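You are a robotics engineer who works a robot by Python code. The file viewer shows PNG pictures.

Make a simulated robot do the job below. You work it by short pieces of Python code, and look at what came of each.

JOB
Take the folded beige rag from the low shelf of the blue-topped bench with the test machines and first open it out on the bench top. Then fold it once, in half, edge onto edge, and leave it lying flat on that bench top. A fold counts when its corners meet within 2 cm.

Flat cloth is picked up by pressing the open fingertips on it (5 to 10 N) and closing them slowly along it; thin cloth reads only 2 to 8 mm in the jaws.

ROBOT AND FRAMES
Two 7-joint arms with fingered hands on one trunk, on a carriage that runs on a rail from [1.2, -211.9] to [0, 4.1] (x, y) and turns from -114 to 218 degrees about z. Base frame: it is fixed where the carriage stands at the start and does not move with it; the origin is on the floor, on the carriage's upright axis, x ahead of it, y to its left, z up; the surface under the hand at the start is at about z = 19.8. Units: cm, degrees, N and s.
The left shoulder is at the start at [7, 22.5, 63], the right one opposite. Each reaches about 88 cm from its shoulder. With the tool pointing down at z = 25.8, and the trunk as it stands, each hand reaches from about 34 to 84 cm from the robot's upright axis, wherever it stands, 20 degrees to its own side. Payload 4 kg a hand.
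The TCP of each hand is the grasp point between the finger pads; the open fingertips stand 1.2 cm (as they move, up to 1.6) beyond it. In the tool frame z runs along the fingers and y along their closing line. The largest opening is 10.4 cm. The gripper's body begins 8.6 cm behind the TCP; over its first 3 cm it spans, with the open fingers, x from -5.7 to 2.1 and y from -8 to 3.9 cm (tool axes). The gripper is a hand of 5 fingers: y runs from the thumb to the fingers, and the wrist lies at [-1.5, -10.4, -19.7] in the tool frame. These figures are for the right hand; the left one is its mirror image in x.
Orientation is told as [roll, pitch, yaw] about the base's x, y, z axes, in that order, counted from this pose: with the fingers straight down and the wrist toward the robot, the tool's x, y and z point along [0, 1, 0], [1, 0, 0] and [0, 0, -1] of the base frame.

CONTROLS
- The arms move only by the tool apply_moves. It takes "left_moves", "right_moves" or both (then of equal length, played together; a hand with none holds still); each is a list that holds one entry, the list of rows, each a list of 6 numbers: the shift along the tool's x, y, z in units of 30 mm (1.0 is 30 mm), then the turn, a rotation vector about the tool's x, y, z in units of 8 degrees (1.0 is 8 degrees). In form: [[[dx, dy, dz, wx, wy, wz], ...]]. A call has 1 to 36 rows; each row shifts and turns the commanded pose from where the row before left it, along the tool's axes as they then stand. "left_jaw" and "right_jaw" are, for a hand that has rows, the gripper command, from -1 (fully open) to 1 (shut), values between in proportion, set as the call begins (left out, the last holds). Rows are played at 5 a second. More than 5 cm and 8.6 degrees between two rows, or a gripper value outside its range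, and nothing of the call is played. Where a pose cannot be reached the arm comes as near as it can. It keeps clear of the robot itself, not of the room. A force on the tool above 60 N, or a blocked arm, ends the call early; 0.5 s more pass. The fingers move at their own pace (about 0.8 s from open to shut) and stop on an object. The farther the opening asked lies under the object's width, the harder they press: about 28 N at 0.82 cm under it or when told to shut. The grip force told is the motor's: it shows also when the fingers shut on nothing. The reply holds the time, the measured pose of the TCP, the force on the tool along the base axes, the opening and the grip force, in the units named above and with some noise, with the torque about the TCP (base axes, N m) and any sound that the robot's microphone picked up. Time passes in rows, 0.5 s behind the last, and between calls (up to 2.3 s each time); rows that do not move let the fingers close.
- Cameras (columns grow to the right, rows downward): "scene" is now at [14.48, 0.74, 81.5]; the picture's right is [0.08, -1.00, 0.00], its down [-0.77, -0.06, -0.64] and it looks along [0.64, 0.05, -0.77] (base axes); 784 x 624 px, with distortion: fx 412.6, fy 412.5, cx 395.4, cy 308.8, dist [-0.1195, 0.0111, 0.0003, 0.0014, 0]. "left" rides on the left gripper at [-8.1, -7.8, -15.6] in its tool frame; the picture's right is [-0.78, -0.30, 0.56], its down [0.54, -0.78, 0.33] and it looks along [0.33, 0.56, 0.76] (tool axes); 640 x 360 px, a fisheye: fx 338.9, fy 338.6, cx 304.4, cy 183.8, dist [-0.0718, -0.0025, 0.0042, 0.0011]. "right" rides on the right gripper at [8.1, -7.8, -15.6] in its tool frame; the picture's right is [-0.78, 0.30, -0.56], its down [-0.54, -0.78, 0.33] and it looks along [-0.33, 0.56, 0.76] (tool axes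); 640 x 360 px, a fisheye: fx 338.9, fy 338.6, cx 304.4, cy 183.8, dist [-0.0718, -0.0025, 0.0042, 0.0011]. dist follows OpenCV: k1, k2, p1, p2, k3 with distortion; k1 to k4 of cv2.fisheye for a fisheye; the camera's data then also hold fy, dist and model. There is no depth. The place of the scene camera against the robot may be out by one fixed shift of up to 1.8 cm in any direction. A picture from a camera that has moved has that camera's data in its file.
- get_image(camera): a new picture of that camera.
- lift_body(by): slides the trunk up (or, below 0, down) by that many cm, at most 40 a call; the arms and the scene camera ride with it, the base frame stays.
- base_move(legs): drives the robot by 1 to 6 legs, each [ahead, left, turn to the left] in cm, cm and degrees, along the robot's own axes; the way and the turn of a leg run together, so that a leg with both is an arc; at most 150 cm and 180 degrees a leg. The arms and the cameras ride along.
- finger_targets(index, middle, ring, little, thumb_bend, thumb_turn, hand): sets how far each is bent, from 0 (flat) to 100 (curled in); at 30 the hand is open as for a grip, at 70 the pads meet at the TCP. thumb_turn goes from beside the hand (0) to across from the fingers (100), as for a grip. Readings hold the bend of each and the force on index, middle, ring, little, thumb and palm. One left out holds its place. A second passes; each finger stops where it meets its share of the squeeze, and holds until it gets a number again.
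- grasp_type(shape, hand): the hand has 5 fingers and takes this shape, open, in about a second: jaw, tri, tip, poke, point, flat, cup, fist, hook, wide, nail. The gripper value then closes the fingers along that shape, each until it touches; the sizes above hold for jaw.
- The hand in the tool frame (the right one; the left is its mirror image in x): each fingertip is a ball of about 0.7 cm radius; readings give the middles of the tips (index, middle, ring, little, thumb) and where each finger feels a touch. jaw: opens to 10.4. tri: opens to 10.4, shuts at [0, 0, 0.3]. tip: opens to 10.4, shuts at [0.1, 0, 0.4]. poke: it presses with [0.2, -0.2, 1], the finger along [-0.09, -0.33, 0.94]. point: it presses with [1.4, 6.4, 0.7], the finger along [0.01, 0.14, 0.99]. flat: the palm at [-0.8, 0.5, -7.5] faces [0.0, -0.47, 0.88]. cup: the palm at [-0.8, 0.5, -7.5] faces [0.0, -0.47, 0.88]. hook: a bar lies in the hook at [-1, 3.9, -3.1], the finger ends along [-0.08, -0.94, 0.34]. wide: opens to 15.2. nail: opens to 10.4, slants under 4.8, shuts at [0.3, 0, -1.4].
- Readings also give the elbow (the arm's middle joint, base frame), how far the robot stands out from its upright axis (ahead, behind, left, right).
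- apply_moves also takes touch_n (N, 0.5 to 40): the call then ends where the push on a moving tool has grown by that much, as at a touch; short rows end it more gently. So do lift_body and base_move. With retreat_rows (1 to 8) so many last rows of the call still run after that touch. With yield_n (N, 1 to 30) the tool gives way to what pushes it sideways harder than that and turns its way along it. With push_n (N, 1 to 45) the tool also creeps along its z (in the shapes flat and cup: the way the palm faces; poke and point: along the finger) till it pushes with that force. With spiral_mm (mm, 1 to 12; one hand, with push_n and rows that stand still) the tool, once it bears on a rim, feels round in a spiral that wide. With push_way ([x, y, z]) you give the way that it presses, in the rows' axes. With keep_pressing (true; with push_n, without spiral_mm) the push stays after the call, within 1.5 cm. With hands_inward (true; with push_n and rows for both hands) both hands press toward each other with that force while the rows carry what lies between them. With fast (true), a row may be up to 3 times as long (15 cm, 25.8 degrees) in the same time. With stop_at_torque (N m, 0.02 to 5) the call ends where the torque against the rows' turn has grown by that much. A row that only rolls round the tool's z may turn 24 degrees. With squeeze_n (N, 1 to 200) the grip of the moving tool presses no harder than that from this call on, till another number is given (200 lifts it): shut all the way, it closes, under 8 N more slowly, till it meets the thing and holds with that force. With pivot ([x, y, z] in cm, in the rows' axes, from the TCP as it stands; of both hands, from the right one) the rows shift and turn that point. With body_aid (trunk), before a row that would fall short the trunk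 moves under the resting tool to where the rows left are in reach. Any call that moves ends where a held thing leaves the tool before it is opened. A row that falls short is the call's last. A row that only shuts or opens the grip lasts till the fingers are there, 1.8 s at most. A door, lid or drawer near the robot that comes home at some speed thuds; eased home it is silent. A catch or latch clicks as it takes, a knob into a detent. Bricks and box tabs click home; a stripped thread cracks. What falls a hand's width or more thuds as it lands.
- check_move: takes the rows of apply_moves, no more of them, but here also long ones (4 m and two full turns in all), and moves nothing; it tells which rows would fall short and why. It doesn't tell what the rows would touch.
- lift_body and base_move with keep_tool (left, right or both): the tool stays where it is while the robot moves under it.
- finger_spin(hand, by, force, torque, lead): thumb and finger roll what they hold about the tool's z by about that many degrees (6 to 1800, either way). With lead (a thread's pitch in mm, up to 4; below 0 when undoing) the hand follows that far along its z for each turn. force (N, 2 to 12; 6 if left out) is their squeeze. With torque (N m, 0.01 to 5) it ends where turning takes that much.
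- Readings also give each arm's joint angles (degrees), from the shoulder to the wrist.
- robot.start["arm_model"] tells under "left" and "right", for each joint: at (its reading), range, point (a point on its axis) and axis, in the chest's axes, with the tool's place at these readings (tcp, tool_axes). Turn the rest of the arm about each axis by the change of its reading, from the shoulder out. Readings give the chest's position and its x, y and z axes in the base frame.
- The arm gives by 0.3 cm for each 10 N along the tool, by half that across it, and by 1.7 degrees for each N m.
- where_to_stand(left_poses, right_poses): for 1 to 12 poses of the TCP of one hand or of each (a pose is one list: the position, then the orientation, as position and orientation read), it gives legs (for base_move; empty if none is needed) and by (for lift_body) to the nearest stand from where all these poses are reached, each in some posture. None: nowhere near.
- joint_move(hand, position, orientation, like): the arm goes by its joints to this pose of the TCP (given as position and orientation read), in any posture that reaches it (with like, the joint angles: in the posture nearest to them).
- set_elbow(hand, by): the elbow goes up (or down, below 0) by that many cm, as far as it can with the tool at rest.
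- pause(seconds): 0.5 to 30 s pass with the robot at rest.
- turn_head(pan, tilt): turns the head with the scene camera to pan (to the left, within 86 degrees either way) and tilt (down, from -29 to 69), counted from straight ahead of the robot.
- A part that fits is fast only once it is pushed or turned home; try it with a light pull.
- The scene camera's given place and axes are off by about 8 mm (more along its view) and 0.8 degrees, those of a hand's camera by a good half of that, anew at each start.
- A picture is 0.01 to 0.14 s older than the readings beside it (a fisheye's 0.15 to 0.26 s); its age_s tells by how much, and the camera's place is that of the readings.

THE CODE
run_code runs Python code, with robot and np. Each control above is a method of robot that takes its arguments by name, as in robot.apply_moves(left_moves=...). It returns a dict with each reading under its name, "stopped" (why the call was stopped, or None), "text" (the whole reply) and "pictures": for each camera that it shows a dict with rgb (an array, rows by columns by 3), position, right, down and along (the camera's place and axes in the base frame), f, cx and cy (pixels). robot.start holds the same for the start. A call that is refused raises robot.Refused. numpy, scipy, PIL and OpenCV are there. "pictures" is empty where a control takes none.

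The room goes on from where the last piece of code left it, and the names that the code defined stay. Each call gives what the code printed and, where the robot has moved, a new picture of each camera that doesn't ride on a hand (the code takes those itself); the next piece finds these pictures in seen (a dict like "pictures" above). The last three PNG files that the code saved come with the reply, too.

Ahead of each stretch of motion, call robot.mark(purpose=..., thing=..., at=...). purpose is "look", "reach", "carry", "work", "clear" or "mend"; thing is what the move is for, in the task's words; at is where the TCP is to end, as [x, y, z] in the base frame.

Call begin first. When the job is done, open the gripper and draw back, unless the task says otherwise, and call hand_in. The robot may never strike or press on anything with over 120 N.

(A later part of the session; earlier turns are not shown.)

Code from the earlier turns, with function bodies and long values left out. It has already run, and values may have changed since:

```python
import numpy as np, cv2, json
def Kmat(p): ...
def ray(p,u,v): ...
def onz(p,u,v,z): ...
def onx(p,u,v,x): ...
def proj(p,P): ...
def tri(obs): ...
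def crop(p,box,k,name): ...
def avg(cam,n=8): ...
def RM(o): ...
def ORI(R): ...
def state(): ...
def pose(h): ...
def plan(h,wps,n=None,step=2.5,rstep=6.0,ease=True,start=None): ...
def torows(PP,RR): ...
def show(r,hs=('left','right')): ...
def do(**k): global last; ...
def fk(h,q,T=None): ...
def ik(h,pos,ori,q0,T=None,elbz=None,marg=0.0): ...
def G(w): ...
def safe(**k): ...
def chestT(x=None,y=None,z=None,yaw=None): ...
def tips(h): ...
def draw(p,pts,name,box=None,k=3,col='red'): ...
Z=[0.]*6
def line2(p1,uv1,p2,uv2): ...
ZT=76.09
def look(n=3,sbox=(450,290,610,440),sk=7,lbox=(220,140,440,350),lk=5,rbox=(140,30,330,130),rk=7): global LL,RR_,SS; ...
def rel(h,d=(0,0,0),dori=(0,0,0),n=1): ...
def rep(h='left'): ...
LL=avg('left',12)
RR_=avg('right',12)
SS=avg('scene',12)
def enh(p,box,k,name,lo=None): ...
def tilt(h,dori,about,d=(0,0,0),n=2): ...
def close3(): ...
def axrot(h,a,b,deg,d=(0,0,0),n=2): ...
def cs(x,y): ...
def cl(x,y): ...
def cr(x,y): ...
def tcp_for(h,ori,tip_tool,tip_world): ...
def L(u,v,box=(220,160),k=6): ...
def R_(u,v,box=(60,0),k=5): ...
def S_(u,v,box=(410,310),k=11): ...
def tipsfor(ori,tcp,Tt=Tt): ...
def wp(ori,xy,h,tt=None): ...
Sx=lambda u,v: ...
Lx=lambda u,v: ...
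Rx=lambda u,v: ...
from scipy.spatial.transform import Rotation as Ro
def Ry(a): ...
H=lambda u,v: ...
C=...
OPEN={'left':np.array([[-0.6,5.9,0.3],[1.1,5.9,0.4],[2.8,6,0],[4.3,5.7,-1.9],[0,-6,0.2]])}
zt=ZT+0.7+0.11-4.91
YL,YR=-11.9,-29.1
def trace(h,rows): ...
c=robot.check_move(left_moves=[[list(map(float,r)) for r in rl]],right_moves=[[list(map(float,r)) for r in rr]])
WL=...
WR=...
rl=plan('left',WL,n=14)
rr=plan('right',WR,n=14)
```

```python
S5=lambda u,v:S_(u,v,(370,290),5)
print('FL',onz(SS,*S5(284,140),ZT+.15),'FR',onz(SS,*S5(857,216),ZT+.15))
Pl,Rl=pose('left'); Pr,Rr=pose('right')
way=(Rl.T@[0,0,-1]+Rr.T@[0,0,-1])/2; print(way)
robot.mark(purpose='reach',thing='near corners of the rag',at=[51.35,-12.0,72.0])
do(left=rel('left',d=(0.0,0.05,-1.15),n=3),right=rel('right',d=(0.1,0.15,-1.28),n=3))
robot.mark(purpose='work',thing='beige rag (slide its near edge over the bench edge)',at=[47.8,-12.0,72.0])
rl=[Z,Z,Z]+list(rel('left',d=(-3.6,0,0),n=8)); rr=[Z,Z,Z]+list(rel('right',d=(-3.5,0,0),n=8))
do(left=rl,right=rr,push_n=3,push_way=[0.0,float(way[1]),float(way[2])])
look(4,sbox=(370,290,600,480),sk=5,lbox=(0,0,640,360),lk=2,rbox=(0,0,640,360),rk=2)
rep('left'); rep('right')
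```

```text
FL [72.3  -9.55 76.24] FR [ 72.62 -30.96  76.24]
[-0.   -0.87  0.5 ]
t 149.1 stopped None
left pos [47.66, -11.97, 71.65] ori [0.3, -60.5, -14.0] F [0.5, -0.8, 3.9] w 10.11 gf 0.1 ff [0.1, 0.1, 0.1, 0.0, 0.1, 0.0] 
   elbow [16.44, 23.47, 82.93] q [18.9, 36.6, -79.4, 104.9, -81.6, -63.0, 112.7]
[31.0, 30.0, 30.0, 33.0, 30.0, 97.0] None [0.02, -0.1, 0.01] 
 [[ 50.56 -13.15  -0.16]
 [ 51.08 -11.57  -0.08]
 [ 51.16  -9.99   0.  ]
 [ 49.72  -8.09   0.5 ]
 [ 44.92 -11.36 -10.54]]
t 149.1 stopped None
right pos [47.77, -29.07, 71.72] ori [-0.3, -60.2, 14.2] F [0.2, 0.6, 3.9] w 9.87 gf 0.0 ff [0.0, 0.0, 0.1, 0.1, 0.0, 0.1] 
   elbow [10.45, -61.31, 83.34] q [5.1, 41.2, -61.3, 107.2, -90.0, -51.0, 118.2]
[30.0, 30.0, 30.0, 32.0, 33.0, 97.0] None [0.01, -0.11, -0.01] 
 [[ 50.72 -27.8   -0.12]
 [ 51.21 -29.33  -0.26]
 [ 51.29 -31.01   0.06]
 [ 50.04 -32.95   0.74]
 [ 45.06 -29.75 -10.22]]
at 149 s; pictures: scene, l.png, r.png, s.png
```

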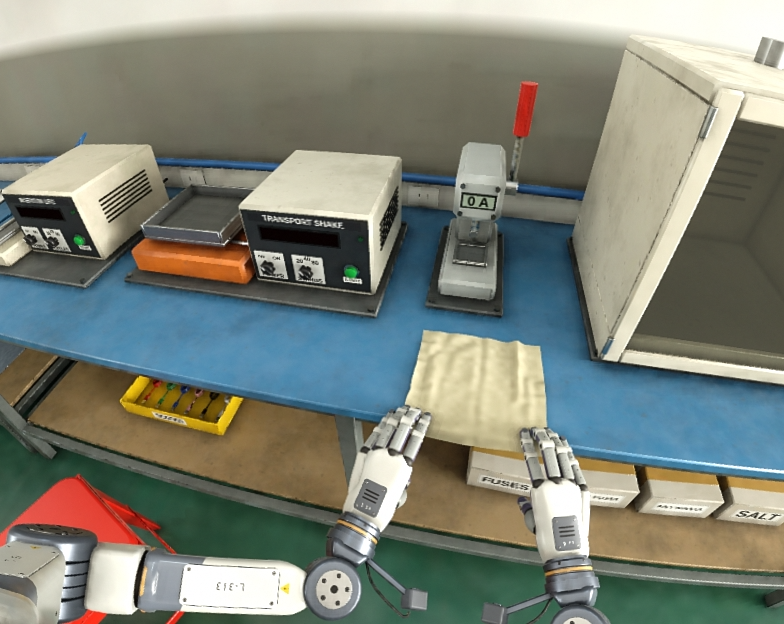

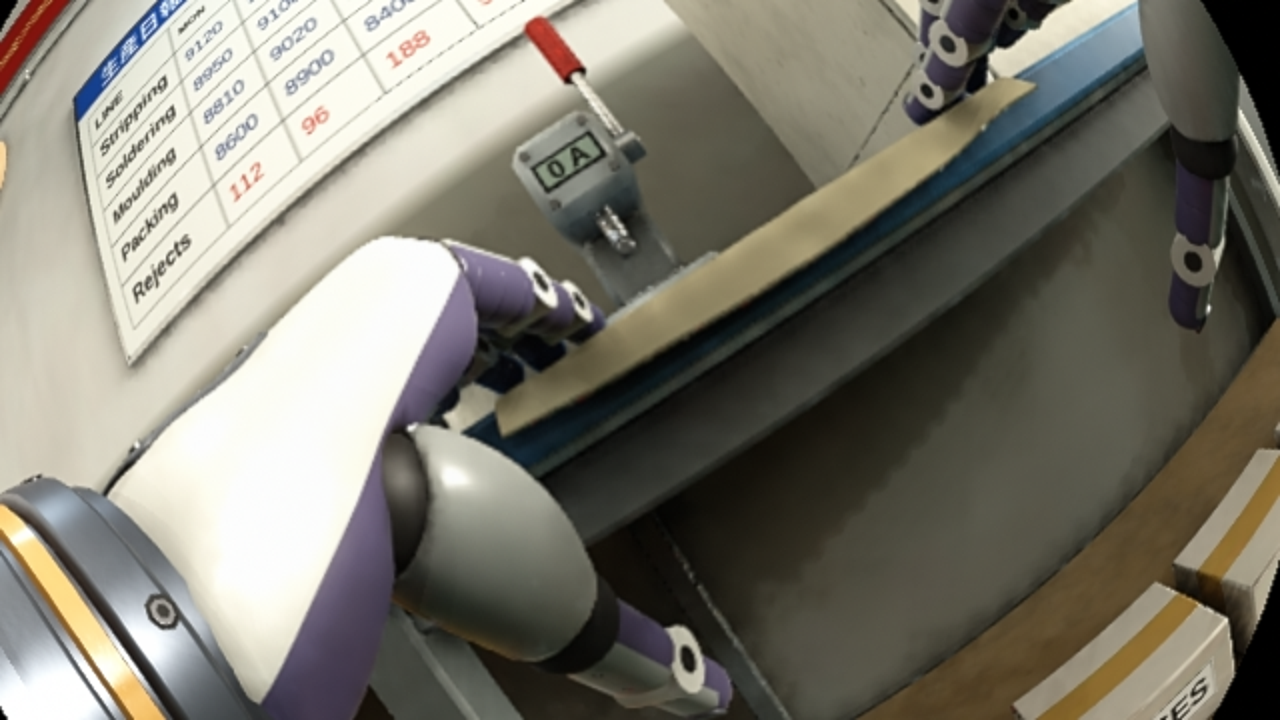

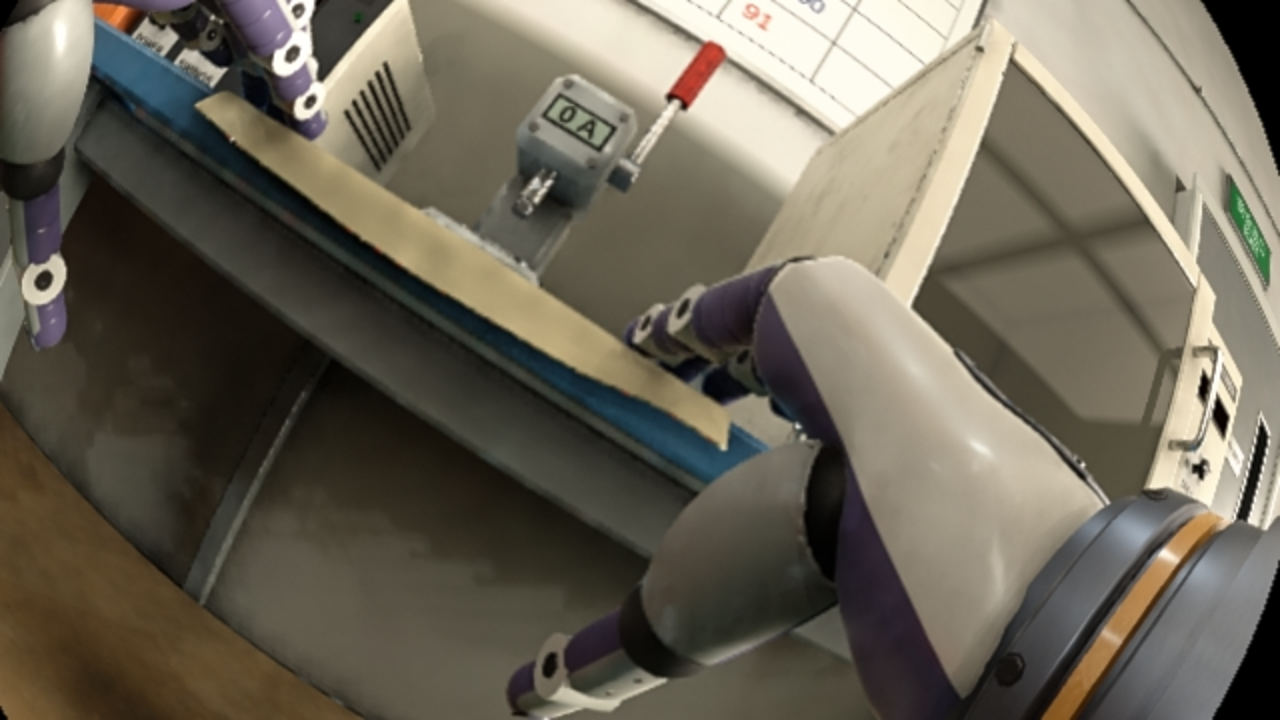

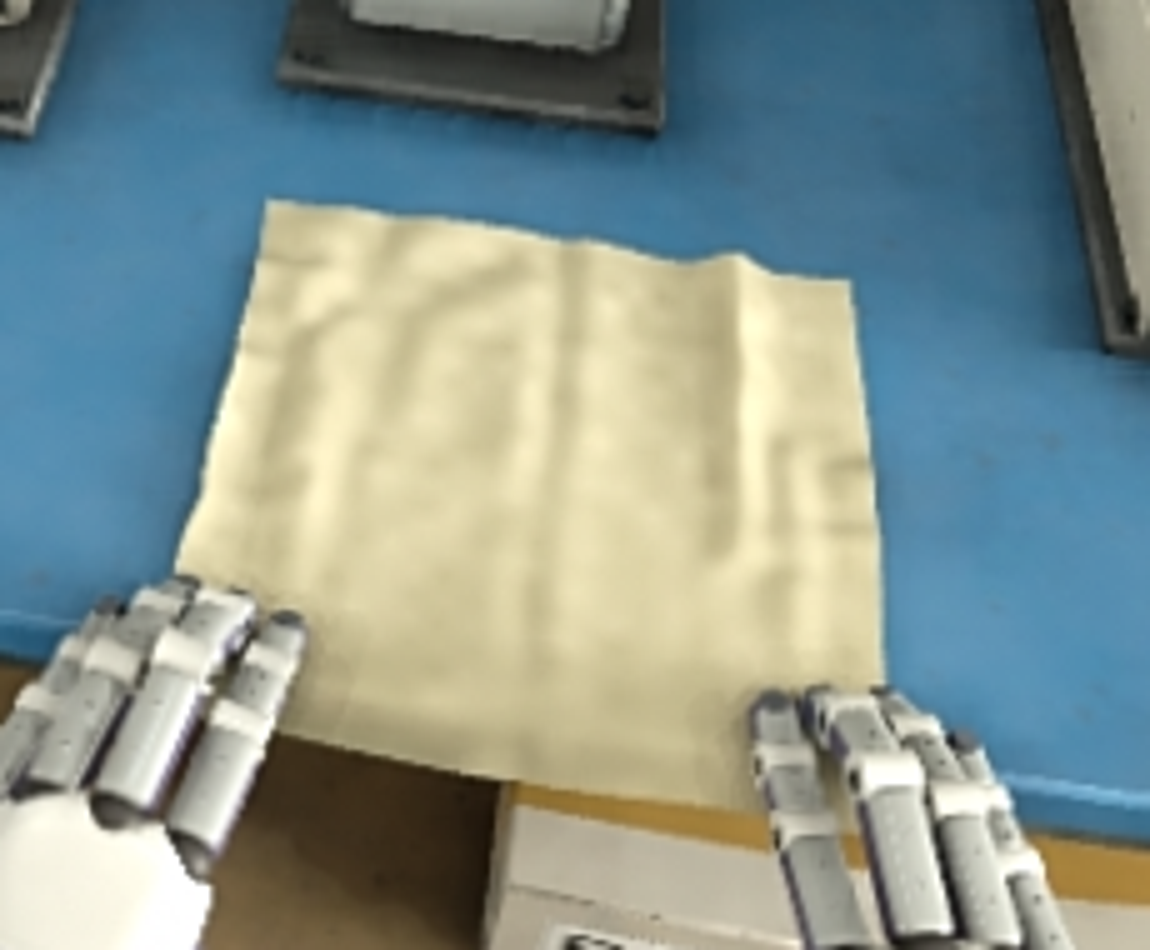

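```python
print('FL',onz(SS,*S5(266,200),ZT+.15),'FR',onz(SS,*S5(851,282),ZT+.15))
print('NL',tri([(LL,*H(503,436)),(RR_,*H(194,106))]),'NR',tri([(LL,*H(1036,85)),(RR_,*H(725,450))]))
print('bend L',tri([(LL,*H(497,404)),(RR_,*H(222,92))]),'bend R',tri([(LL,*H(1003,78)),(RR_,*H(730,412))]))
# tips as seen
tl_=np.array(tips('left')); tr_=np.array(tips('right'))
print('L idx proj',[np.round(np.array(proj(p,tl_[0]))*2) for p in (LL,RR_)],'R idx',[np.round(np.array(proj(p,tr_[0]))*2) for p in (LL,RR_)])
print('L thumb proj',[np.round(np.array(proj(p,tl_[4]))*2) for p in (LL,RR_)],'R thumb',[np.round(np.array(proj(p,tr_[4]))*2) for p in (LL,RR_)])
print('L thumb tri',tri([(LL,*H(712,688)),(RR_,*H(47,330))]),tl_[4],'R thumb tri',tri([(LL,*H(1187,310)),(RR_,*H(528,692))]),tr_[4])
print('L idx tri',tri([(LL,*H(590,322)),(RR_,*H(311,123))]),tl_[0],'R idx tri',tri([(LL,*H(920,110)),(RR_,*H(641,334))]),tr_[0])
from PIL import Image, ImageDraw
def over(p,pts,box,k,name):
    im=Image.fromarray(np.clip(p['rgb'],0,255).astype(np.uint8)).crop(box).resize(((box[2]-box[0])*k,(box[3]-box[1])*k),Image.BICUBIC); d=ImageDraw.Draw(im)
    for P_,c in pts:
        u,v=proj(p,np.array(P_,float)); u=(u+0.5-box[0])*k; v=(v+0.5-box[1])*k; d.ellipse([u-3,v-3,u+3,v+3],outline=c,width=2)
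    im.save(name)
pts=[([50.15,y,zz],c) for y in np.arange(-40,-3,2.0) for zz,c in ((ZT,'red'),(ZT-2.8,'yellow'))]+[(t,'lime') for t in list(tl_)+list(tr_)]
over(LL,pts,(200,0,640,360),3,'l.png'); over(RR_,pts,(0,0,440,360),3,'r.png')
```

```text
FL [68.99 -9.39 76.24] FR [ 69.18 -30.6   76.24]
NL (array([48.88, -9.79, 74.77]), [0.12, 0.12]) NR (array([ 47.58, -31.34,  74.75]), [0.13, 0.13])
bend L (array([49.69, -9.93, 75.84]), [0.12, 0.12]) bend R (array([ 49.01, -31.29,  75.88]), [0.03, 0.03])
L idx proj [array([[573., 333.]]), array([[298., 114.]])] R idx [array([[915., 115.]]), array([[641., 332.]])]
L thumb proj [array([[688., 691.]]), array([[ 35., 315.]])] R thumb [array([[1176.,  305.]]), array([[534., 683.]])]
L thumb tri (array([ 45.19, -11.86,  66.02]), [0.07, 0.07]) [ 44.92 -11.36  66.25] R thumb tri (array([ 44.42, -29.55,  66.48]), [0.03, 0.03]) [ 45.06 -29.75  66.57]
L idx tri (array([ 50.52, -13.81,  76.63]), [0.03, 0.03]) [ 50.56 -13.15  76.63] R idx tri (array([ 49.98, -27.71,  76.58]), [0.07, 0.07]) [ 50.72 -27.8   76.67]
Traceback (most recent call last):
  File "code76", line 17, in <module>
    over(LL,pts,(200,0,640,360),3,'l.png'); over(RR_,pts,(0,0,440,360),3,'r.png')
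    ~~~~^^^^^^^^^^^^^^^^^^^^^^^^^^^^^^^^^^
  File "code76", line 14, in over
    u,v=proj(p,np.array(P_,float)); u=(u+0.5-box[0])*k; v=(v+0.5-box[1])*k; d.ellipse([u-3,v-3,u+3,v+3],outline=c,width=2)
    ^^^
ValueError: not enough values to unpack (expected 2, got 1)
at 149 s; pictures: none, as the robot has not moved
```

```python
Pl,Rl=pose('left'); Pr,Rr=pose('right')
WL=[(Pl+[0,0,0.9],[0,-60,-14]),(np.array([49.65,-11.75,75.8]),[0,-60,-14])]
WR=[(Pr+[0,0,0.9],[0,-60,14]),(np.array([49.65,-29.1,75.8]),[0,-60,14])]
robot.mark(purpose='reach',thing='near corners of the rag',at=[49.6,-11.75,78.4])
do(left=plan('left',WL,n=6),right=plan('right',WR,n=6))
do(left=[Z,Z],right=[Z,Z],left_jaw=G(3.5),right_jaw=G(3.5))
look(4,sbox=(370,330,600,500),sk=5,lbox=(200,0,640,330),lk=3,rbox=(0,0,440,330),rk=3)
rep('left'); rep('right')
```

```text
t 152.9 stopped None
left pos [49.83, -11.68, 75.71] ori [-0.6, -59.7, -13.3] F [-0.1, -0.3, 0.3] w 3.68 gf 0.1 ff [0.0, 0.1, 0.0, 0.0, 0.0, 0.0] 
   elbow [17.65, 24.13, 84.04] q [21.1, 38.3, -76.1, 110.9, -74.3, -60.0, 106.5]
[57.0, 56.0, 56.0, 57.0, 55.0, 100.0] [-0.03, 0.03, -0.07] [-0.01, 0.02, -0.04] 
 [[ 51.23 -12.66   0.86]
 [ 51.71 -11.01   0.87]
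 [ 51.89  -9.31   1.16]
 [ 51.11  -7.55   1.85]
 [ 48.78 -11.38  -3.36]]
t 152.9 stopped None
right pos [49.67, -29.08, 75.69] ori [-0.1, -60.0, 14.2] F [-0.3, 0.5, -0.2] w 3.56 gf 0.1 ff [0.1, 0.0, 0.0, 0.1, 0.0, 0.0] 
   elbow [11.77, -61.98, 84.09] q [6.9, 42.5, -58.0, 113.0, -81.6, -47.7, 110.6]
[57.0, 56.0, 56.0, 56.0, 56.0, 100.0] [0.05, -0.18, -0.05] [-0.01, 0.03, 0.0] 
 [[ 51.04 -28.17   0.76]
 [ 51.43 -29.81   0.88]
 [ 51.56 -31.49   1.09]
 [ 51.06 -33.11   1.86]
 [ 48.67 -29.32  -3.56]]
at 153 s; pictures: scene, l.png, r.png, s.png
```

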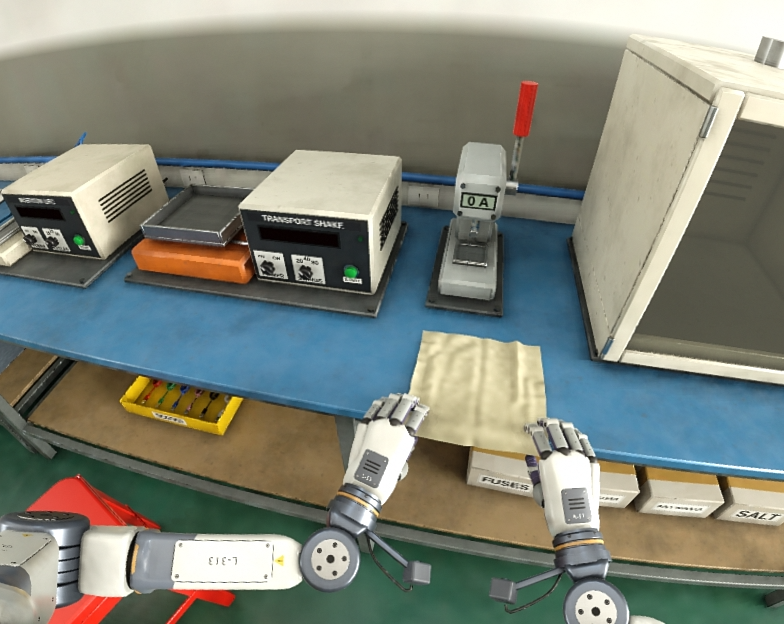

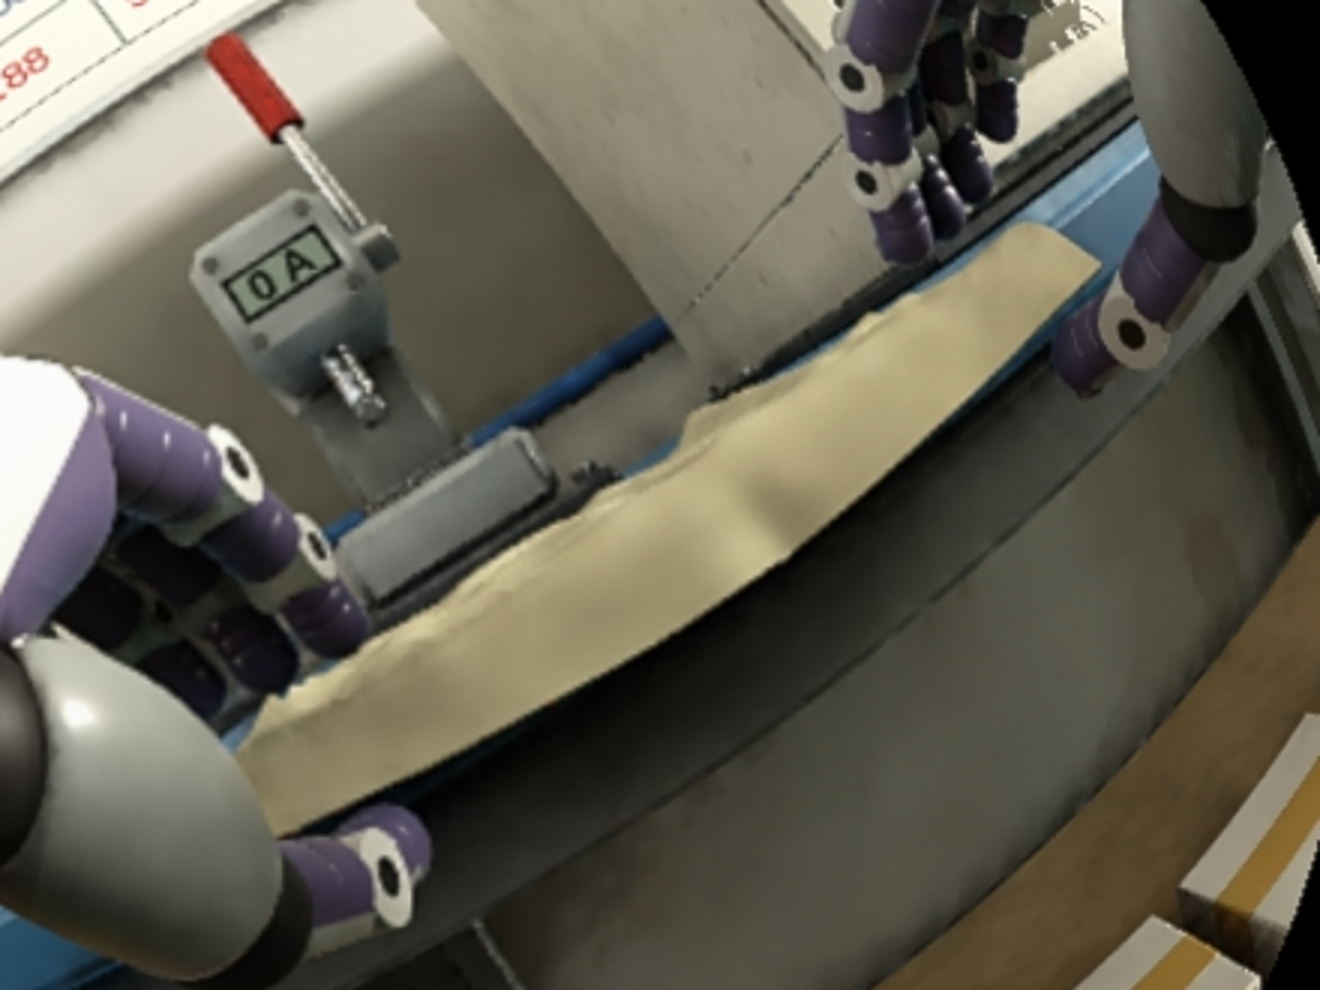

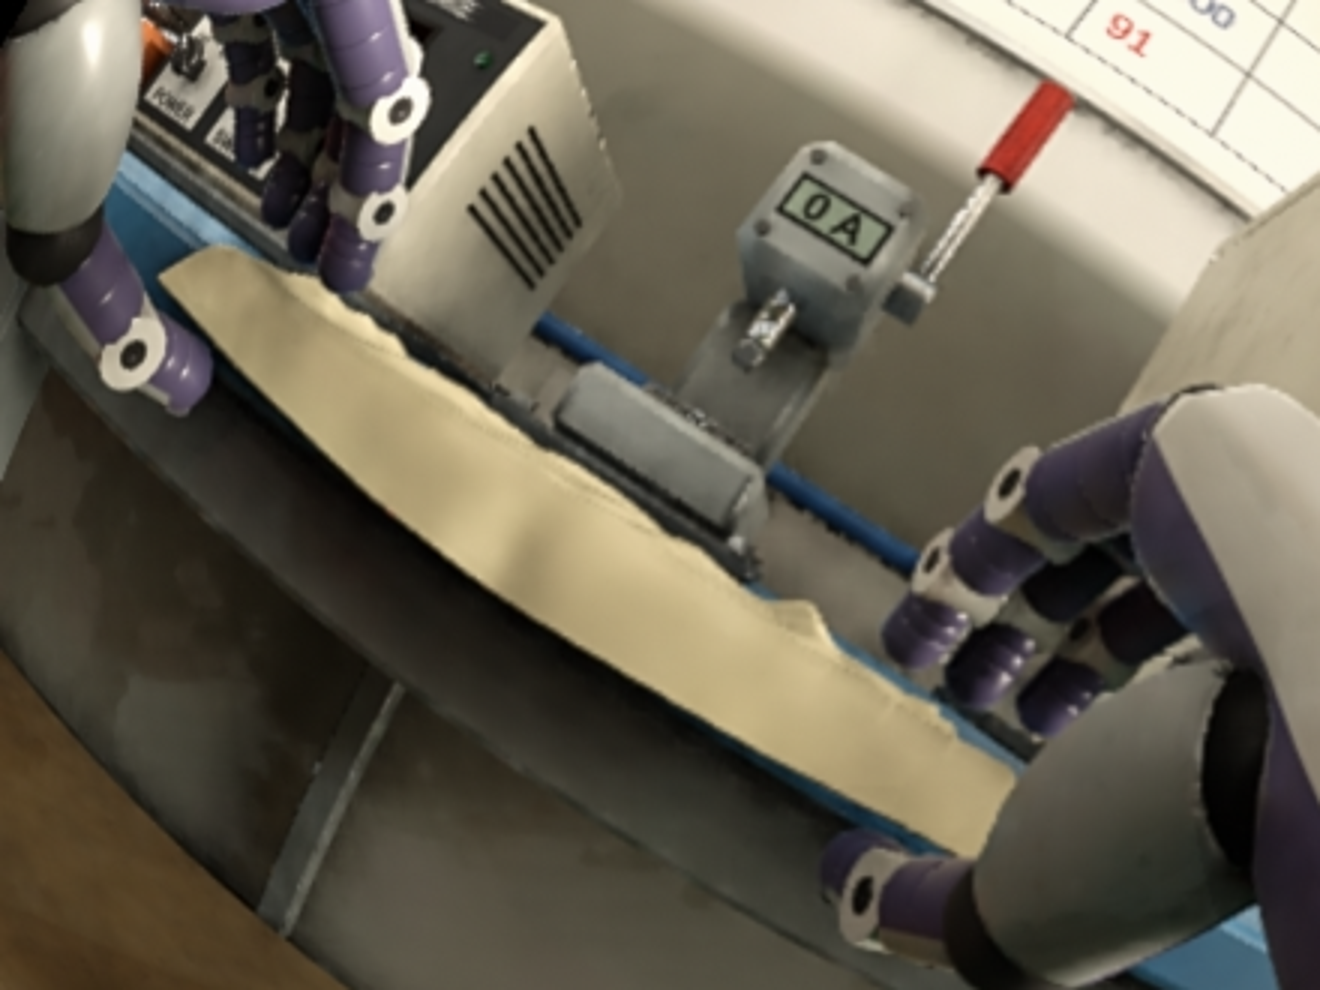

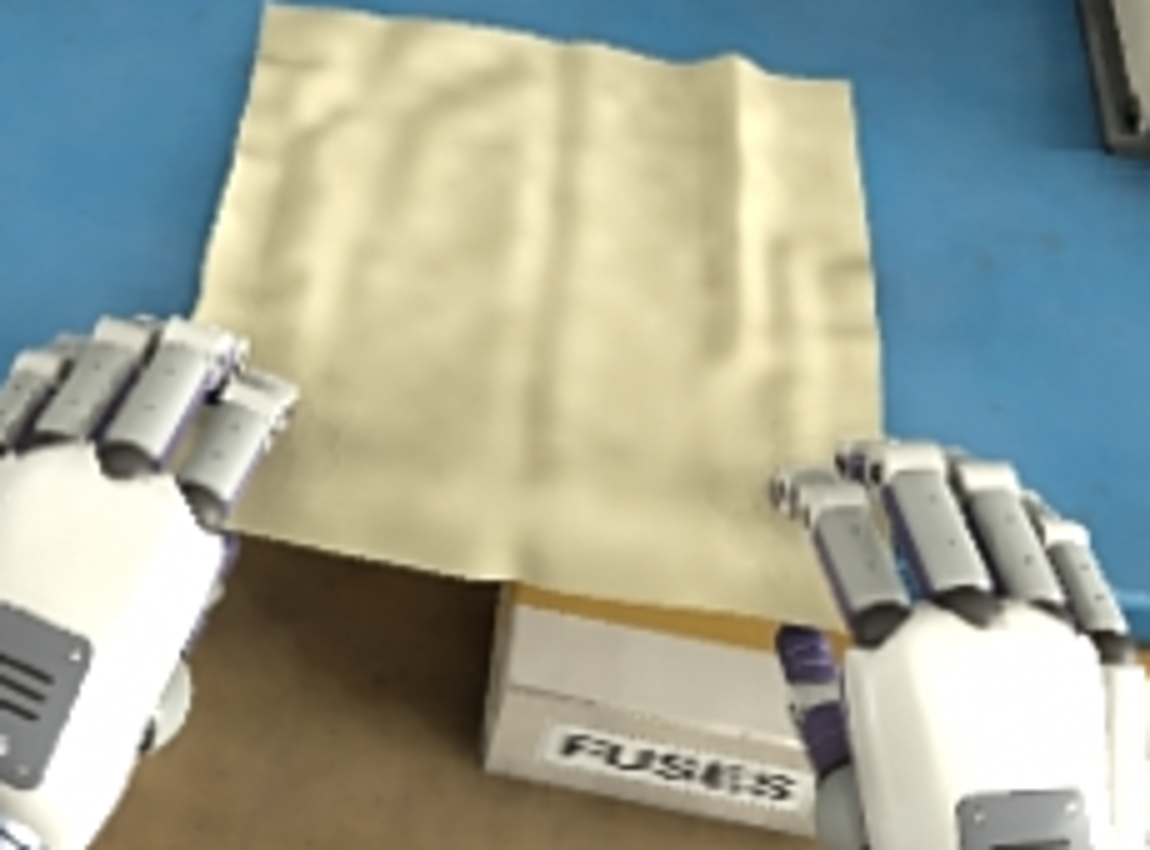

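```python
L3=lambda u,v:L(u,v,(200,0),3); R3=lambda u,v:R_(u,v,(0,0),3); S5b=lambda u,v:S_(u,v,(370,330),5)
def ray(p,uv):
    o=np.array(p['position'],float); q=onz(p,uv[0],uv[1],o[2]-10)
    d=np.array(q)-o; d/=np.linalg.norm(d)
    if d@np.array(p['along'])<0: d=-d
    return o,d
def xz(a,b):
    (o1,d1),(o2,d2)=a,b
    A=np.array([[d1[0],-d2[0]],[d1[2],-d2[2]]]); t=np.linalg.solve(A,[o2[0]-o1[0],o2[2]-o1[2]]); return np.round(o1+t[0]*d1,2),np.round(o2+t[1]*d2,2)
tl_=np.array(tips('left')); tr_=np.array(tips('right'))
print('R thumb',tr_[4],'scene',np.array(proj(SS,tr_[4])),'seen',S5b(803,650),'Rcam',np.array(proj(RR_,tr_[4])),'seen',R3(852,862),'Lcam',np.array(proj(LL,tr_[4])),L3(1080,358))
print('L thumb',tl_[4],'Lcam',np.array(proj(LL,tl_[4])),'seen',L3(398,840),'Rcam',np.array(proj(RR_,tl_[4])),R3(183,372))
print('R thumb xz',xz(ray(SS,S5b(803,650)),ray(RR_,R3(852,862))))
print('edge R',xz(ray(SS,S5b(820,622)),ray(RR_,R3(890,818))))
print('edge L',xz(ray(SS,S5b(235,530)),ray(LL,L3(380,793))))
print('face top R',xz(ray(SS,S5b(1135,603)),ray(RR_,R3(1280,915))))
print('NR',tri([(LL,*L3(1102,266))]+[(RR_,*R3(975,860))]))
print('thumbs tri',tri([(LL,*L3(1080,358)),(RR_,*R3(852,862))]),tri([(LL,*L3(398,840)),(RR_,*R3(183,372))]))
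def over(p,pts,box,k,name):
    im=Image.fromarray(np.clip(p['rgb'],0,255).astype(np.uint8)).crop(box).resize(((box[2]-box[0])*k,(box[3]-box[1])*k),Image.BICUBIC); d=ImageDraw.Draw(im)
    for P_,c in pts:
        u,v=np.array(proj(p,np.array(P_,float))).ravel()[:2]; u=(u+0.5-box[0])*k; v=(v+0.5-box[1])*k; d.ellipse([u-3,v-3,u+3,v+3],outline=c,width=2)
    im.save(name)
pts=[([50.15,y,ZT],'red') for y in np.arange(-40,-1,2.0)]+[(t,'lime') for t in list(tl_)+list(tr_)]
over(SS,pts,(340,380,620,480),5,'s.png')
```

```text
R thumb [ 48.67 -29.32  73.23] scene [[531.2  456.66]] seen (530.1, 459.5) Rcam [[285.22 288.12]] seen (283.5, 286.8333333333333) Lcam [[556.35 121.96]] (559.5, 118.83333333333333)
L thumb [ 48.78 -11.38  73.43] Lcam [[319.64 286.22]] seen (332.16666666666663, 279.5) Rcam [[ 55.64 116.53]] (60.5, 123.5)
Traceback (most recent call last):
  File "code78", line 13, in <module>
    print('R thumb xz',xz(ray(SS,S5b(803,650)),ray(RR_,R3(852,862))))
                          ~~~^^^^^^^^^^^^^^^^^
  File "code78", line 3, in ray
    o=np.array(p['position'],float); q=onz(p,uv[0],uv[1],o[2]-10)
                                       ~~~^^^^^^^^^^^^^^^^^^^^^^^
  File "code2", line 13, in onz
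    d=ray(p,u,v); o=np.array(p['position']); return o+d*(z-o[2])/d[2]
TypeError: ray() takes 2 positional arguments but 3 were given
at 153 s; pictures: none, as the robot has not moved
```

```python
import cv2
print({k:v for k,v in LL.items() if k!='rgb'}); print({k:v for k,v in SS.items() if k!='rgb'})
def ray(p,u,v):
    K=np.array([[p['f'],0,p['cx']],[0,p.get('fy',p['f']),p['cy']],[0,0,1.]]); D=np.array(p['dist'],float); pt=np.array([[[u,v]]],float)
    if len(D)==4: x,y=cv2.fisheye.undistortPoints(pt,K,D).ravel()
    else: x,y=cv2.undistortPointsIter(pt,K,D,None,None,(3,60,1e-9)).ravel()
    d=x*np.array(p['right'])+y*np.array(p['down'])+np.array(p['along']); return d/np.linalg.norm(d)
print('check',onz(SS,*S5(266,200),ZT+.15),proj(LL,np.array(LL['position'])+20*ray(LL,500,100)))
rr_=lambda p,uv:(np.array(p['position'],float),ray(p,*uv))
print('R thumb xz',xz(rr_(SS,S5b(803,650)),rr_(RR_,R3(852,862))))
print('edge R',xz(rr_(SS,S5b(820,622)),rr_(RR_,R3(890,818))))
print('edge L',xz(rr_(SS,S5b(235,530)),rr_(LL,L3(380,793))))
print('face top R',xz(rr_(SS,S5b(1135,603)),rr_(RR_,R3(1280,915))))
print('thumbs tri',tri([(LL,*L3(1080,358)),(RR_,*R3(852,862))]),tri([(LL,*L3(398,840)),(RR_,*R3(183,372))]))
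print('NL',tri([(LL,*L3(255,850)),(RR_,*R3(158,276))]),'NR',tri([(LL,*L3(1102,266)),(RR_,*R3(985,872))]))
def over(p,pts,box,k,name):
    im=Image.fromarray(np.clip(p['rgb'],0,255).astype(np.uint8)).crop(box).resize(((box[2]-box[0])*k,(box[3]-box[1])*k),Image.BICUBIC); d=ImageDraw.Draw(im)
    for P_,c in pts:
        u,v=np.array(proj(p,np.array(P_,float))).ravel()[:2]; u=(u+0.5-box[0])*k; v=(v+0.5-box[1])*k; d.ellipse([u-3,v-3,u+3,v+3],outline=c,width=2)
    im.save(name)
pts=[([50.15,y,ZT],'red') for y in np.arange(-40,-1,2.0)]+[(t,'lime') for t in list(tl_)+list(tr_)]
over(SS,pts,(340,380,620,490),5,'s.png'); over(LL,pts,(420,20,640,180),6,'l.png'); over(RR_,pts,(0,20,220,180),6,'r.png')
```

```text
{'position': array([ 30.89, -15.53,  76.89]), 'right': array([ 0.14, -0.84, -0.53]), 'down': array([ 0.03,  0.54, -0.84]), 'along': array([0.99, 0.1 , 0.1 ]), 'f': 338.9, 'cx': 304.4, 'cy': 183.8, 'fy': 338.6, 'dist': array([-0.07, -0.  ,  0.  ,  0.  ]), 'model': 'fisheye', 'age_s': 0.21}
{'position': array([ 15.38, -15.64, 129.86]), 'right': array([ 0.21, -0.98,  0.  ]), 'down': array([-0.66, -0.14, -0.74]), 'along': array([ 0.73,  0.15, -0.67]), 'f': 412.6, 'cx': 395.4, 'cy': 308.8, 'fy': 412.5, 'dist': array([-0.12,  0.01,  0.  ,  0.  ,  0.  ]), 'model': 'radial', 'age_s': 0.049}
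check [68.97 -9.4  76.24] [[499.98 100.01]]
R thumb xz (array([ 48.09, -29.13,  73.35]), array([ 48.09, -29.08,  73.35]))
edge R (array([ 48.54, -29.41,  74.33]), array([ 48.54, -29.31,  74.33]))
edge L (array([ 48.21, -11.92,  74.41]), array([ 48.21, -12.46,  74.41]))
face top R (array([ 49.49, -38.1 ,  76.42]), array([ 49.49, -38.17,  76.42]))
thumbs tri (array([ 47.76, -29.01,  73.42]), [0.0, 0.0]) (array([ 48.69, -12.19,  73.37]), [0.05, 0.05])
NL (array([48.79, -9.79, 74.55]), [0.03, 0.03]) NR (array([ 47.68, -31.09,  74.52]), [0.06, 0.06])
at 153 s; pictures: s.png, l.png, r.png
```

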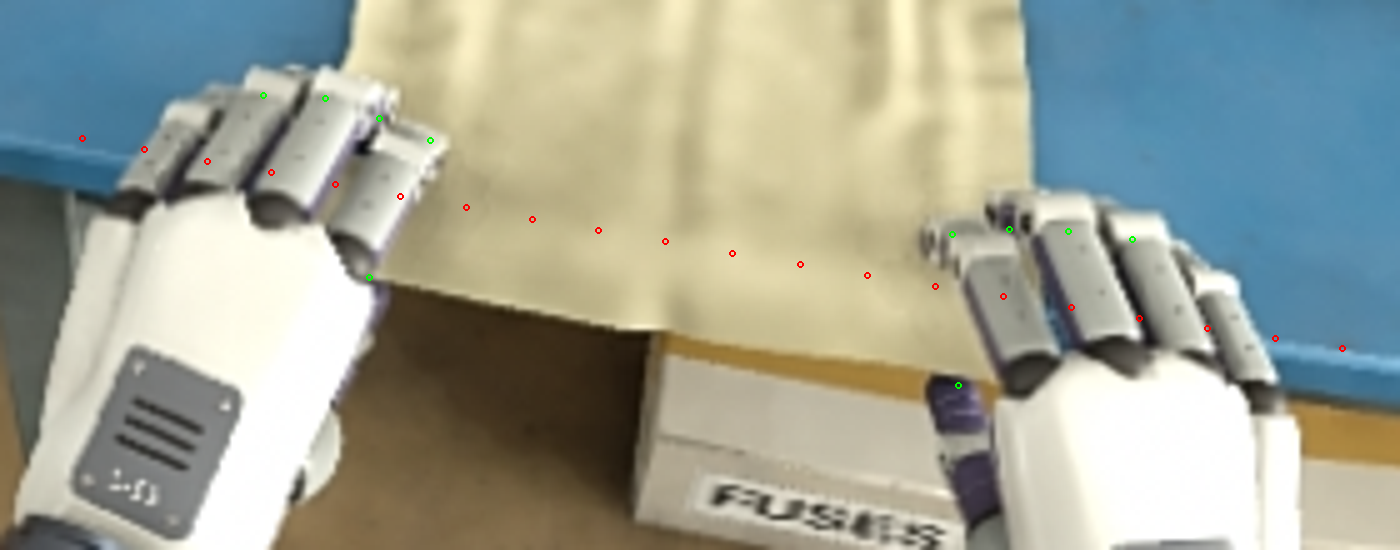

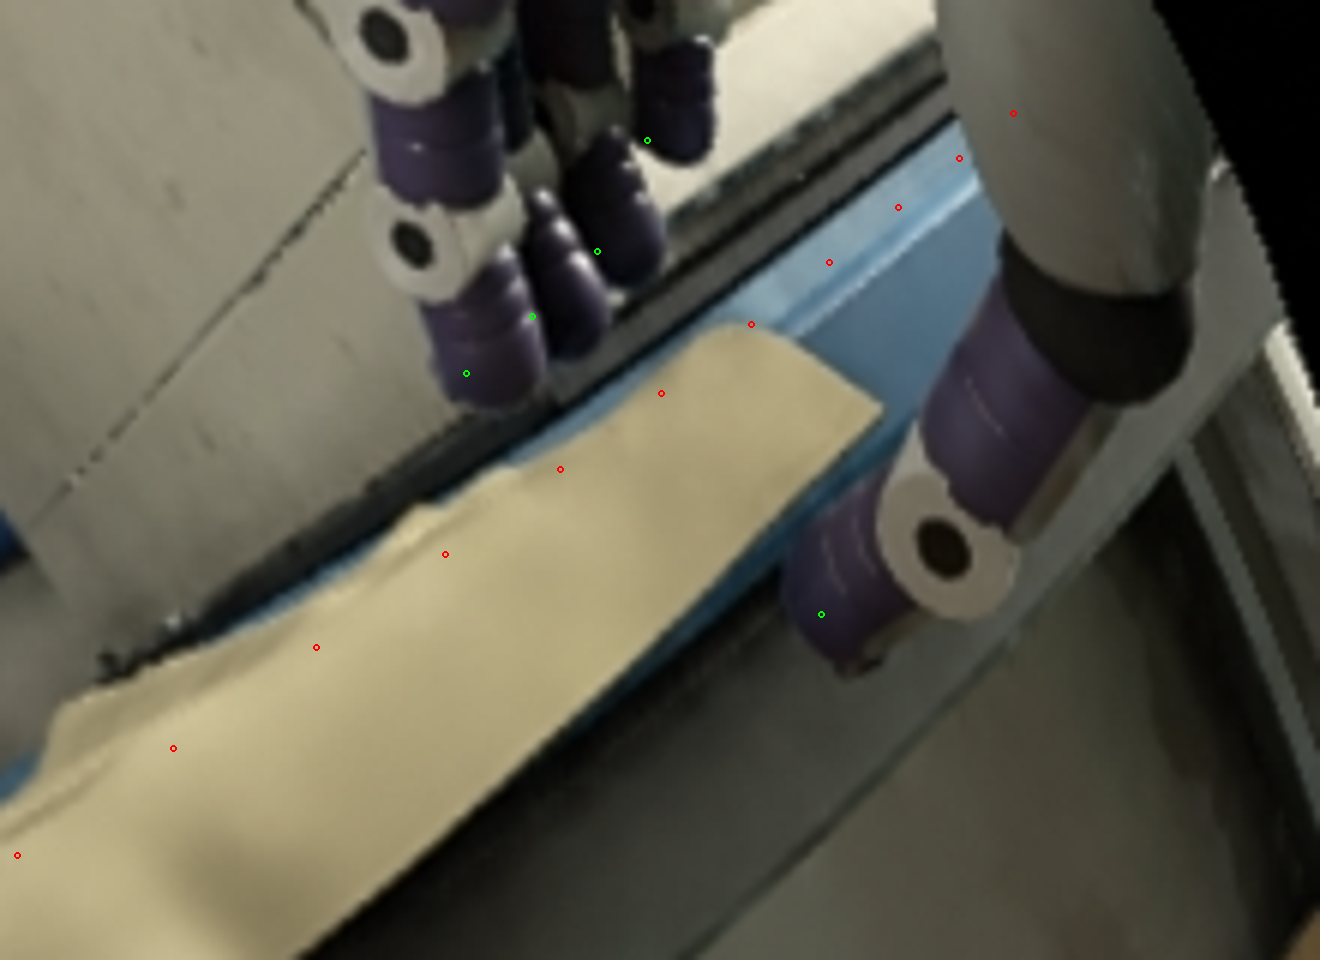

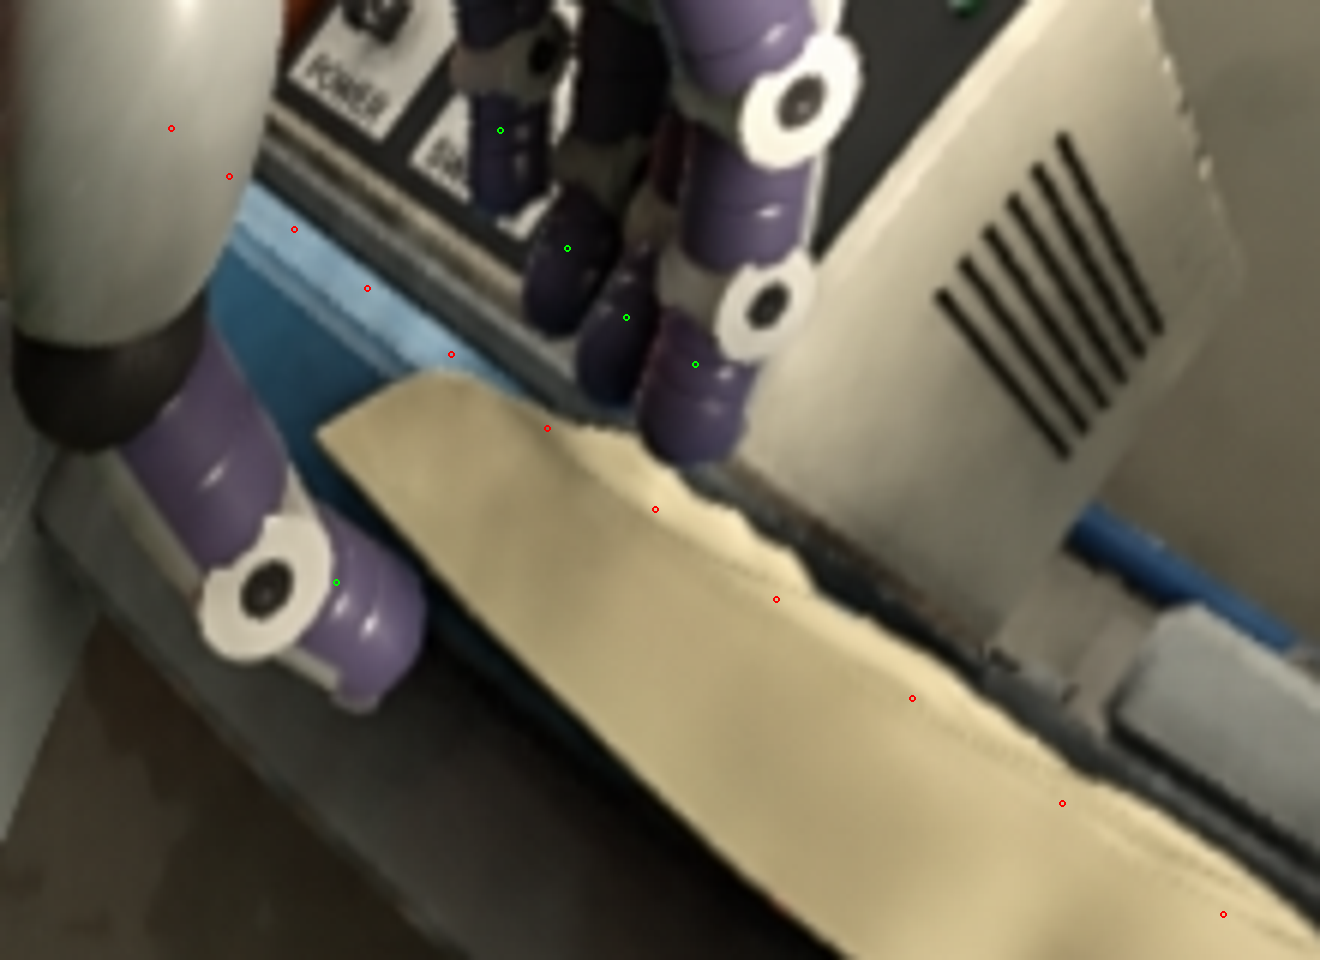

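```python
def scoop(h,path):
    P,R=pose(h); th=np.array(tips(h))[4]; rows=[]; cur=th.copy()
    for x,zz in path:
        t=np.array([x,th[1],ZT+zz]); d=R.T@(t-cur)/3.0; rows.append([float(d[0]),float(d[1]),float(d[2]),0,0,0]); cur=t
    return rows
path=[(49.05,-2.8),(49.3,-2.75),(49.38,-2.55),(49.38,-2.3),(49.3,-2.0),(49.18,-1.7),(49.07,-1.35),(49.0,-1.0),(48.95,-0.65),(48.95,-0.3)]
robot.mark(purpose='reach',thing='near corners of the rag',at=[50.0,-11.7,78.1])
do(left=scoop('left',path),right=scoop('right',path))
look(4,sbox=(370,330,600,500),sk=5,lbox=(200,0,640,330),lk=3,rbox=(0,0,440,330),rk=3)
rep('left'); rep('right')
```

```text
t 155.3 stopped None
left pos [49.99, -11.71, 78.09] ori [-0.6, -59.7, -13.3] F [-0.1, 0.2, 0.3] w 3.68 gf 0.0 ff [0.0, 0.1, 0.0, 0.1, 0.0, 0.0] 
   elbow [18.25, 24.79, 84.99] q [22.7, 39.4, -75.6, 114.8, -70.6, -60.2, 102.8]
[56.0, 56.0, 56.0, 57.0, 55.0, 100.0] None [-0.02, -0.03, 0.01] 
 [[ 51.39 -12.69   3.24]
 [ 51.87 -11.04   3.25]
 [ 52.05  -9.34   3.54]
 [ 51.27  -7.58   4.23]
 [ 48.94 -11.4   -1.02]]
t 155.3 stopped None
right pos [49.9, -29.01, 78.21] ori [-0.2, -60.0, 14.2] F [0.0, 0.2, 0.4] w 3.56 gf 0.0 ff [0.0, 0.1, 0.1, 0.1, 0.1, 0.1] 
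   elbow [11.71, -62.37, 84.46] q [7.4, 43.4, -56.4, 117.0, -76.7, -46.9, 105.6]
[57.0, 56.0, 56.0, 56.0, 56.0, 100.0] None [0.02, 0.01, 0.0] 
 [[ 51.27 -28.1    3.28]
 [ 51.66 -29.74   3.4 ]
 [ 51.78 -31.42   3.62]
 [ 51.28 -33.04   4.38]
 [ 48.9  -29.25  -1.04]]
at 155 s; pictures: scene, l.png, r.png, s.png
```

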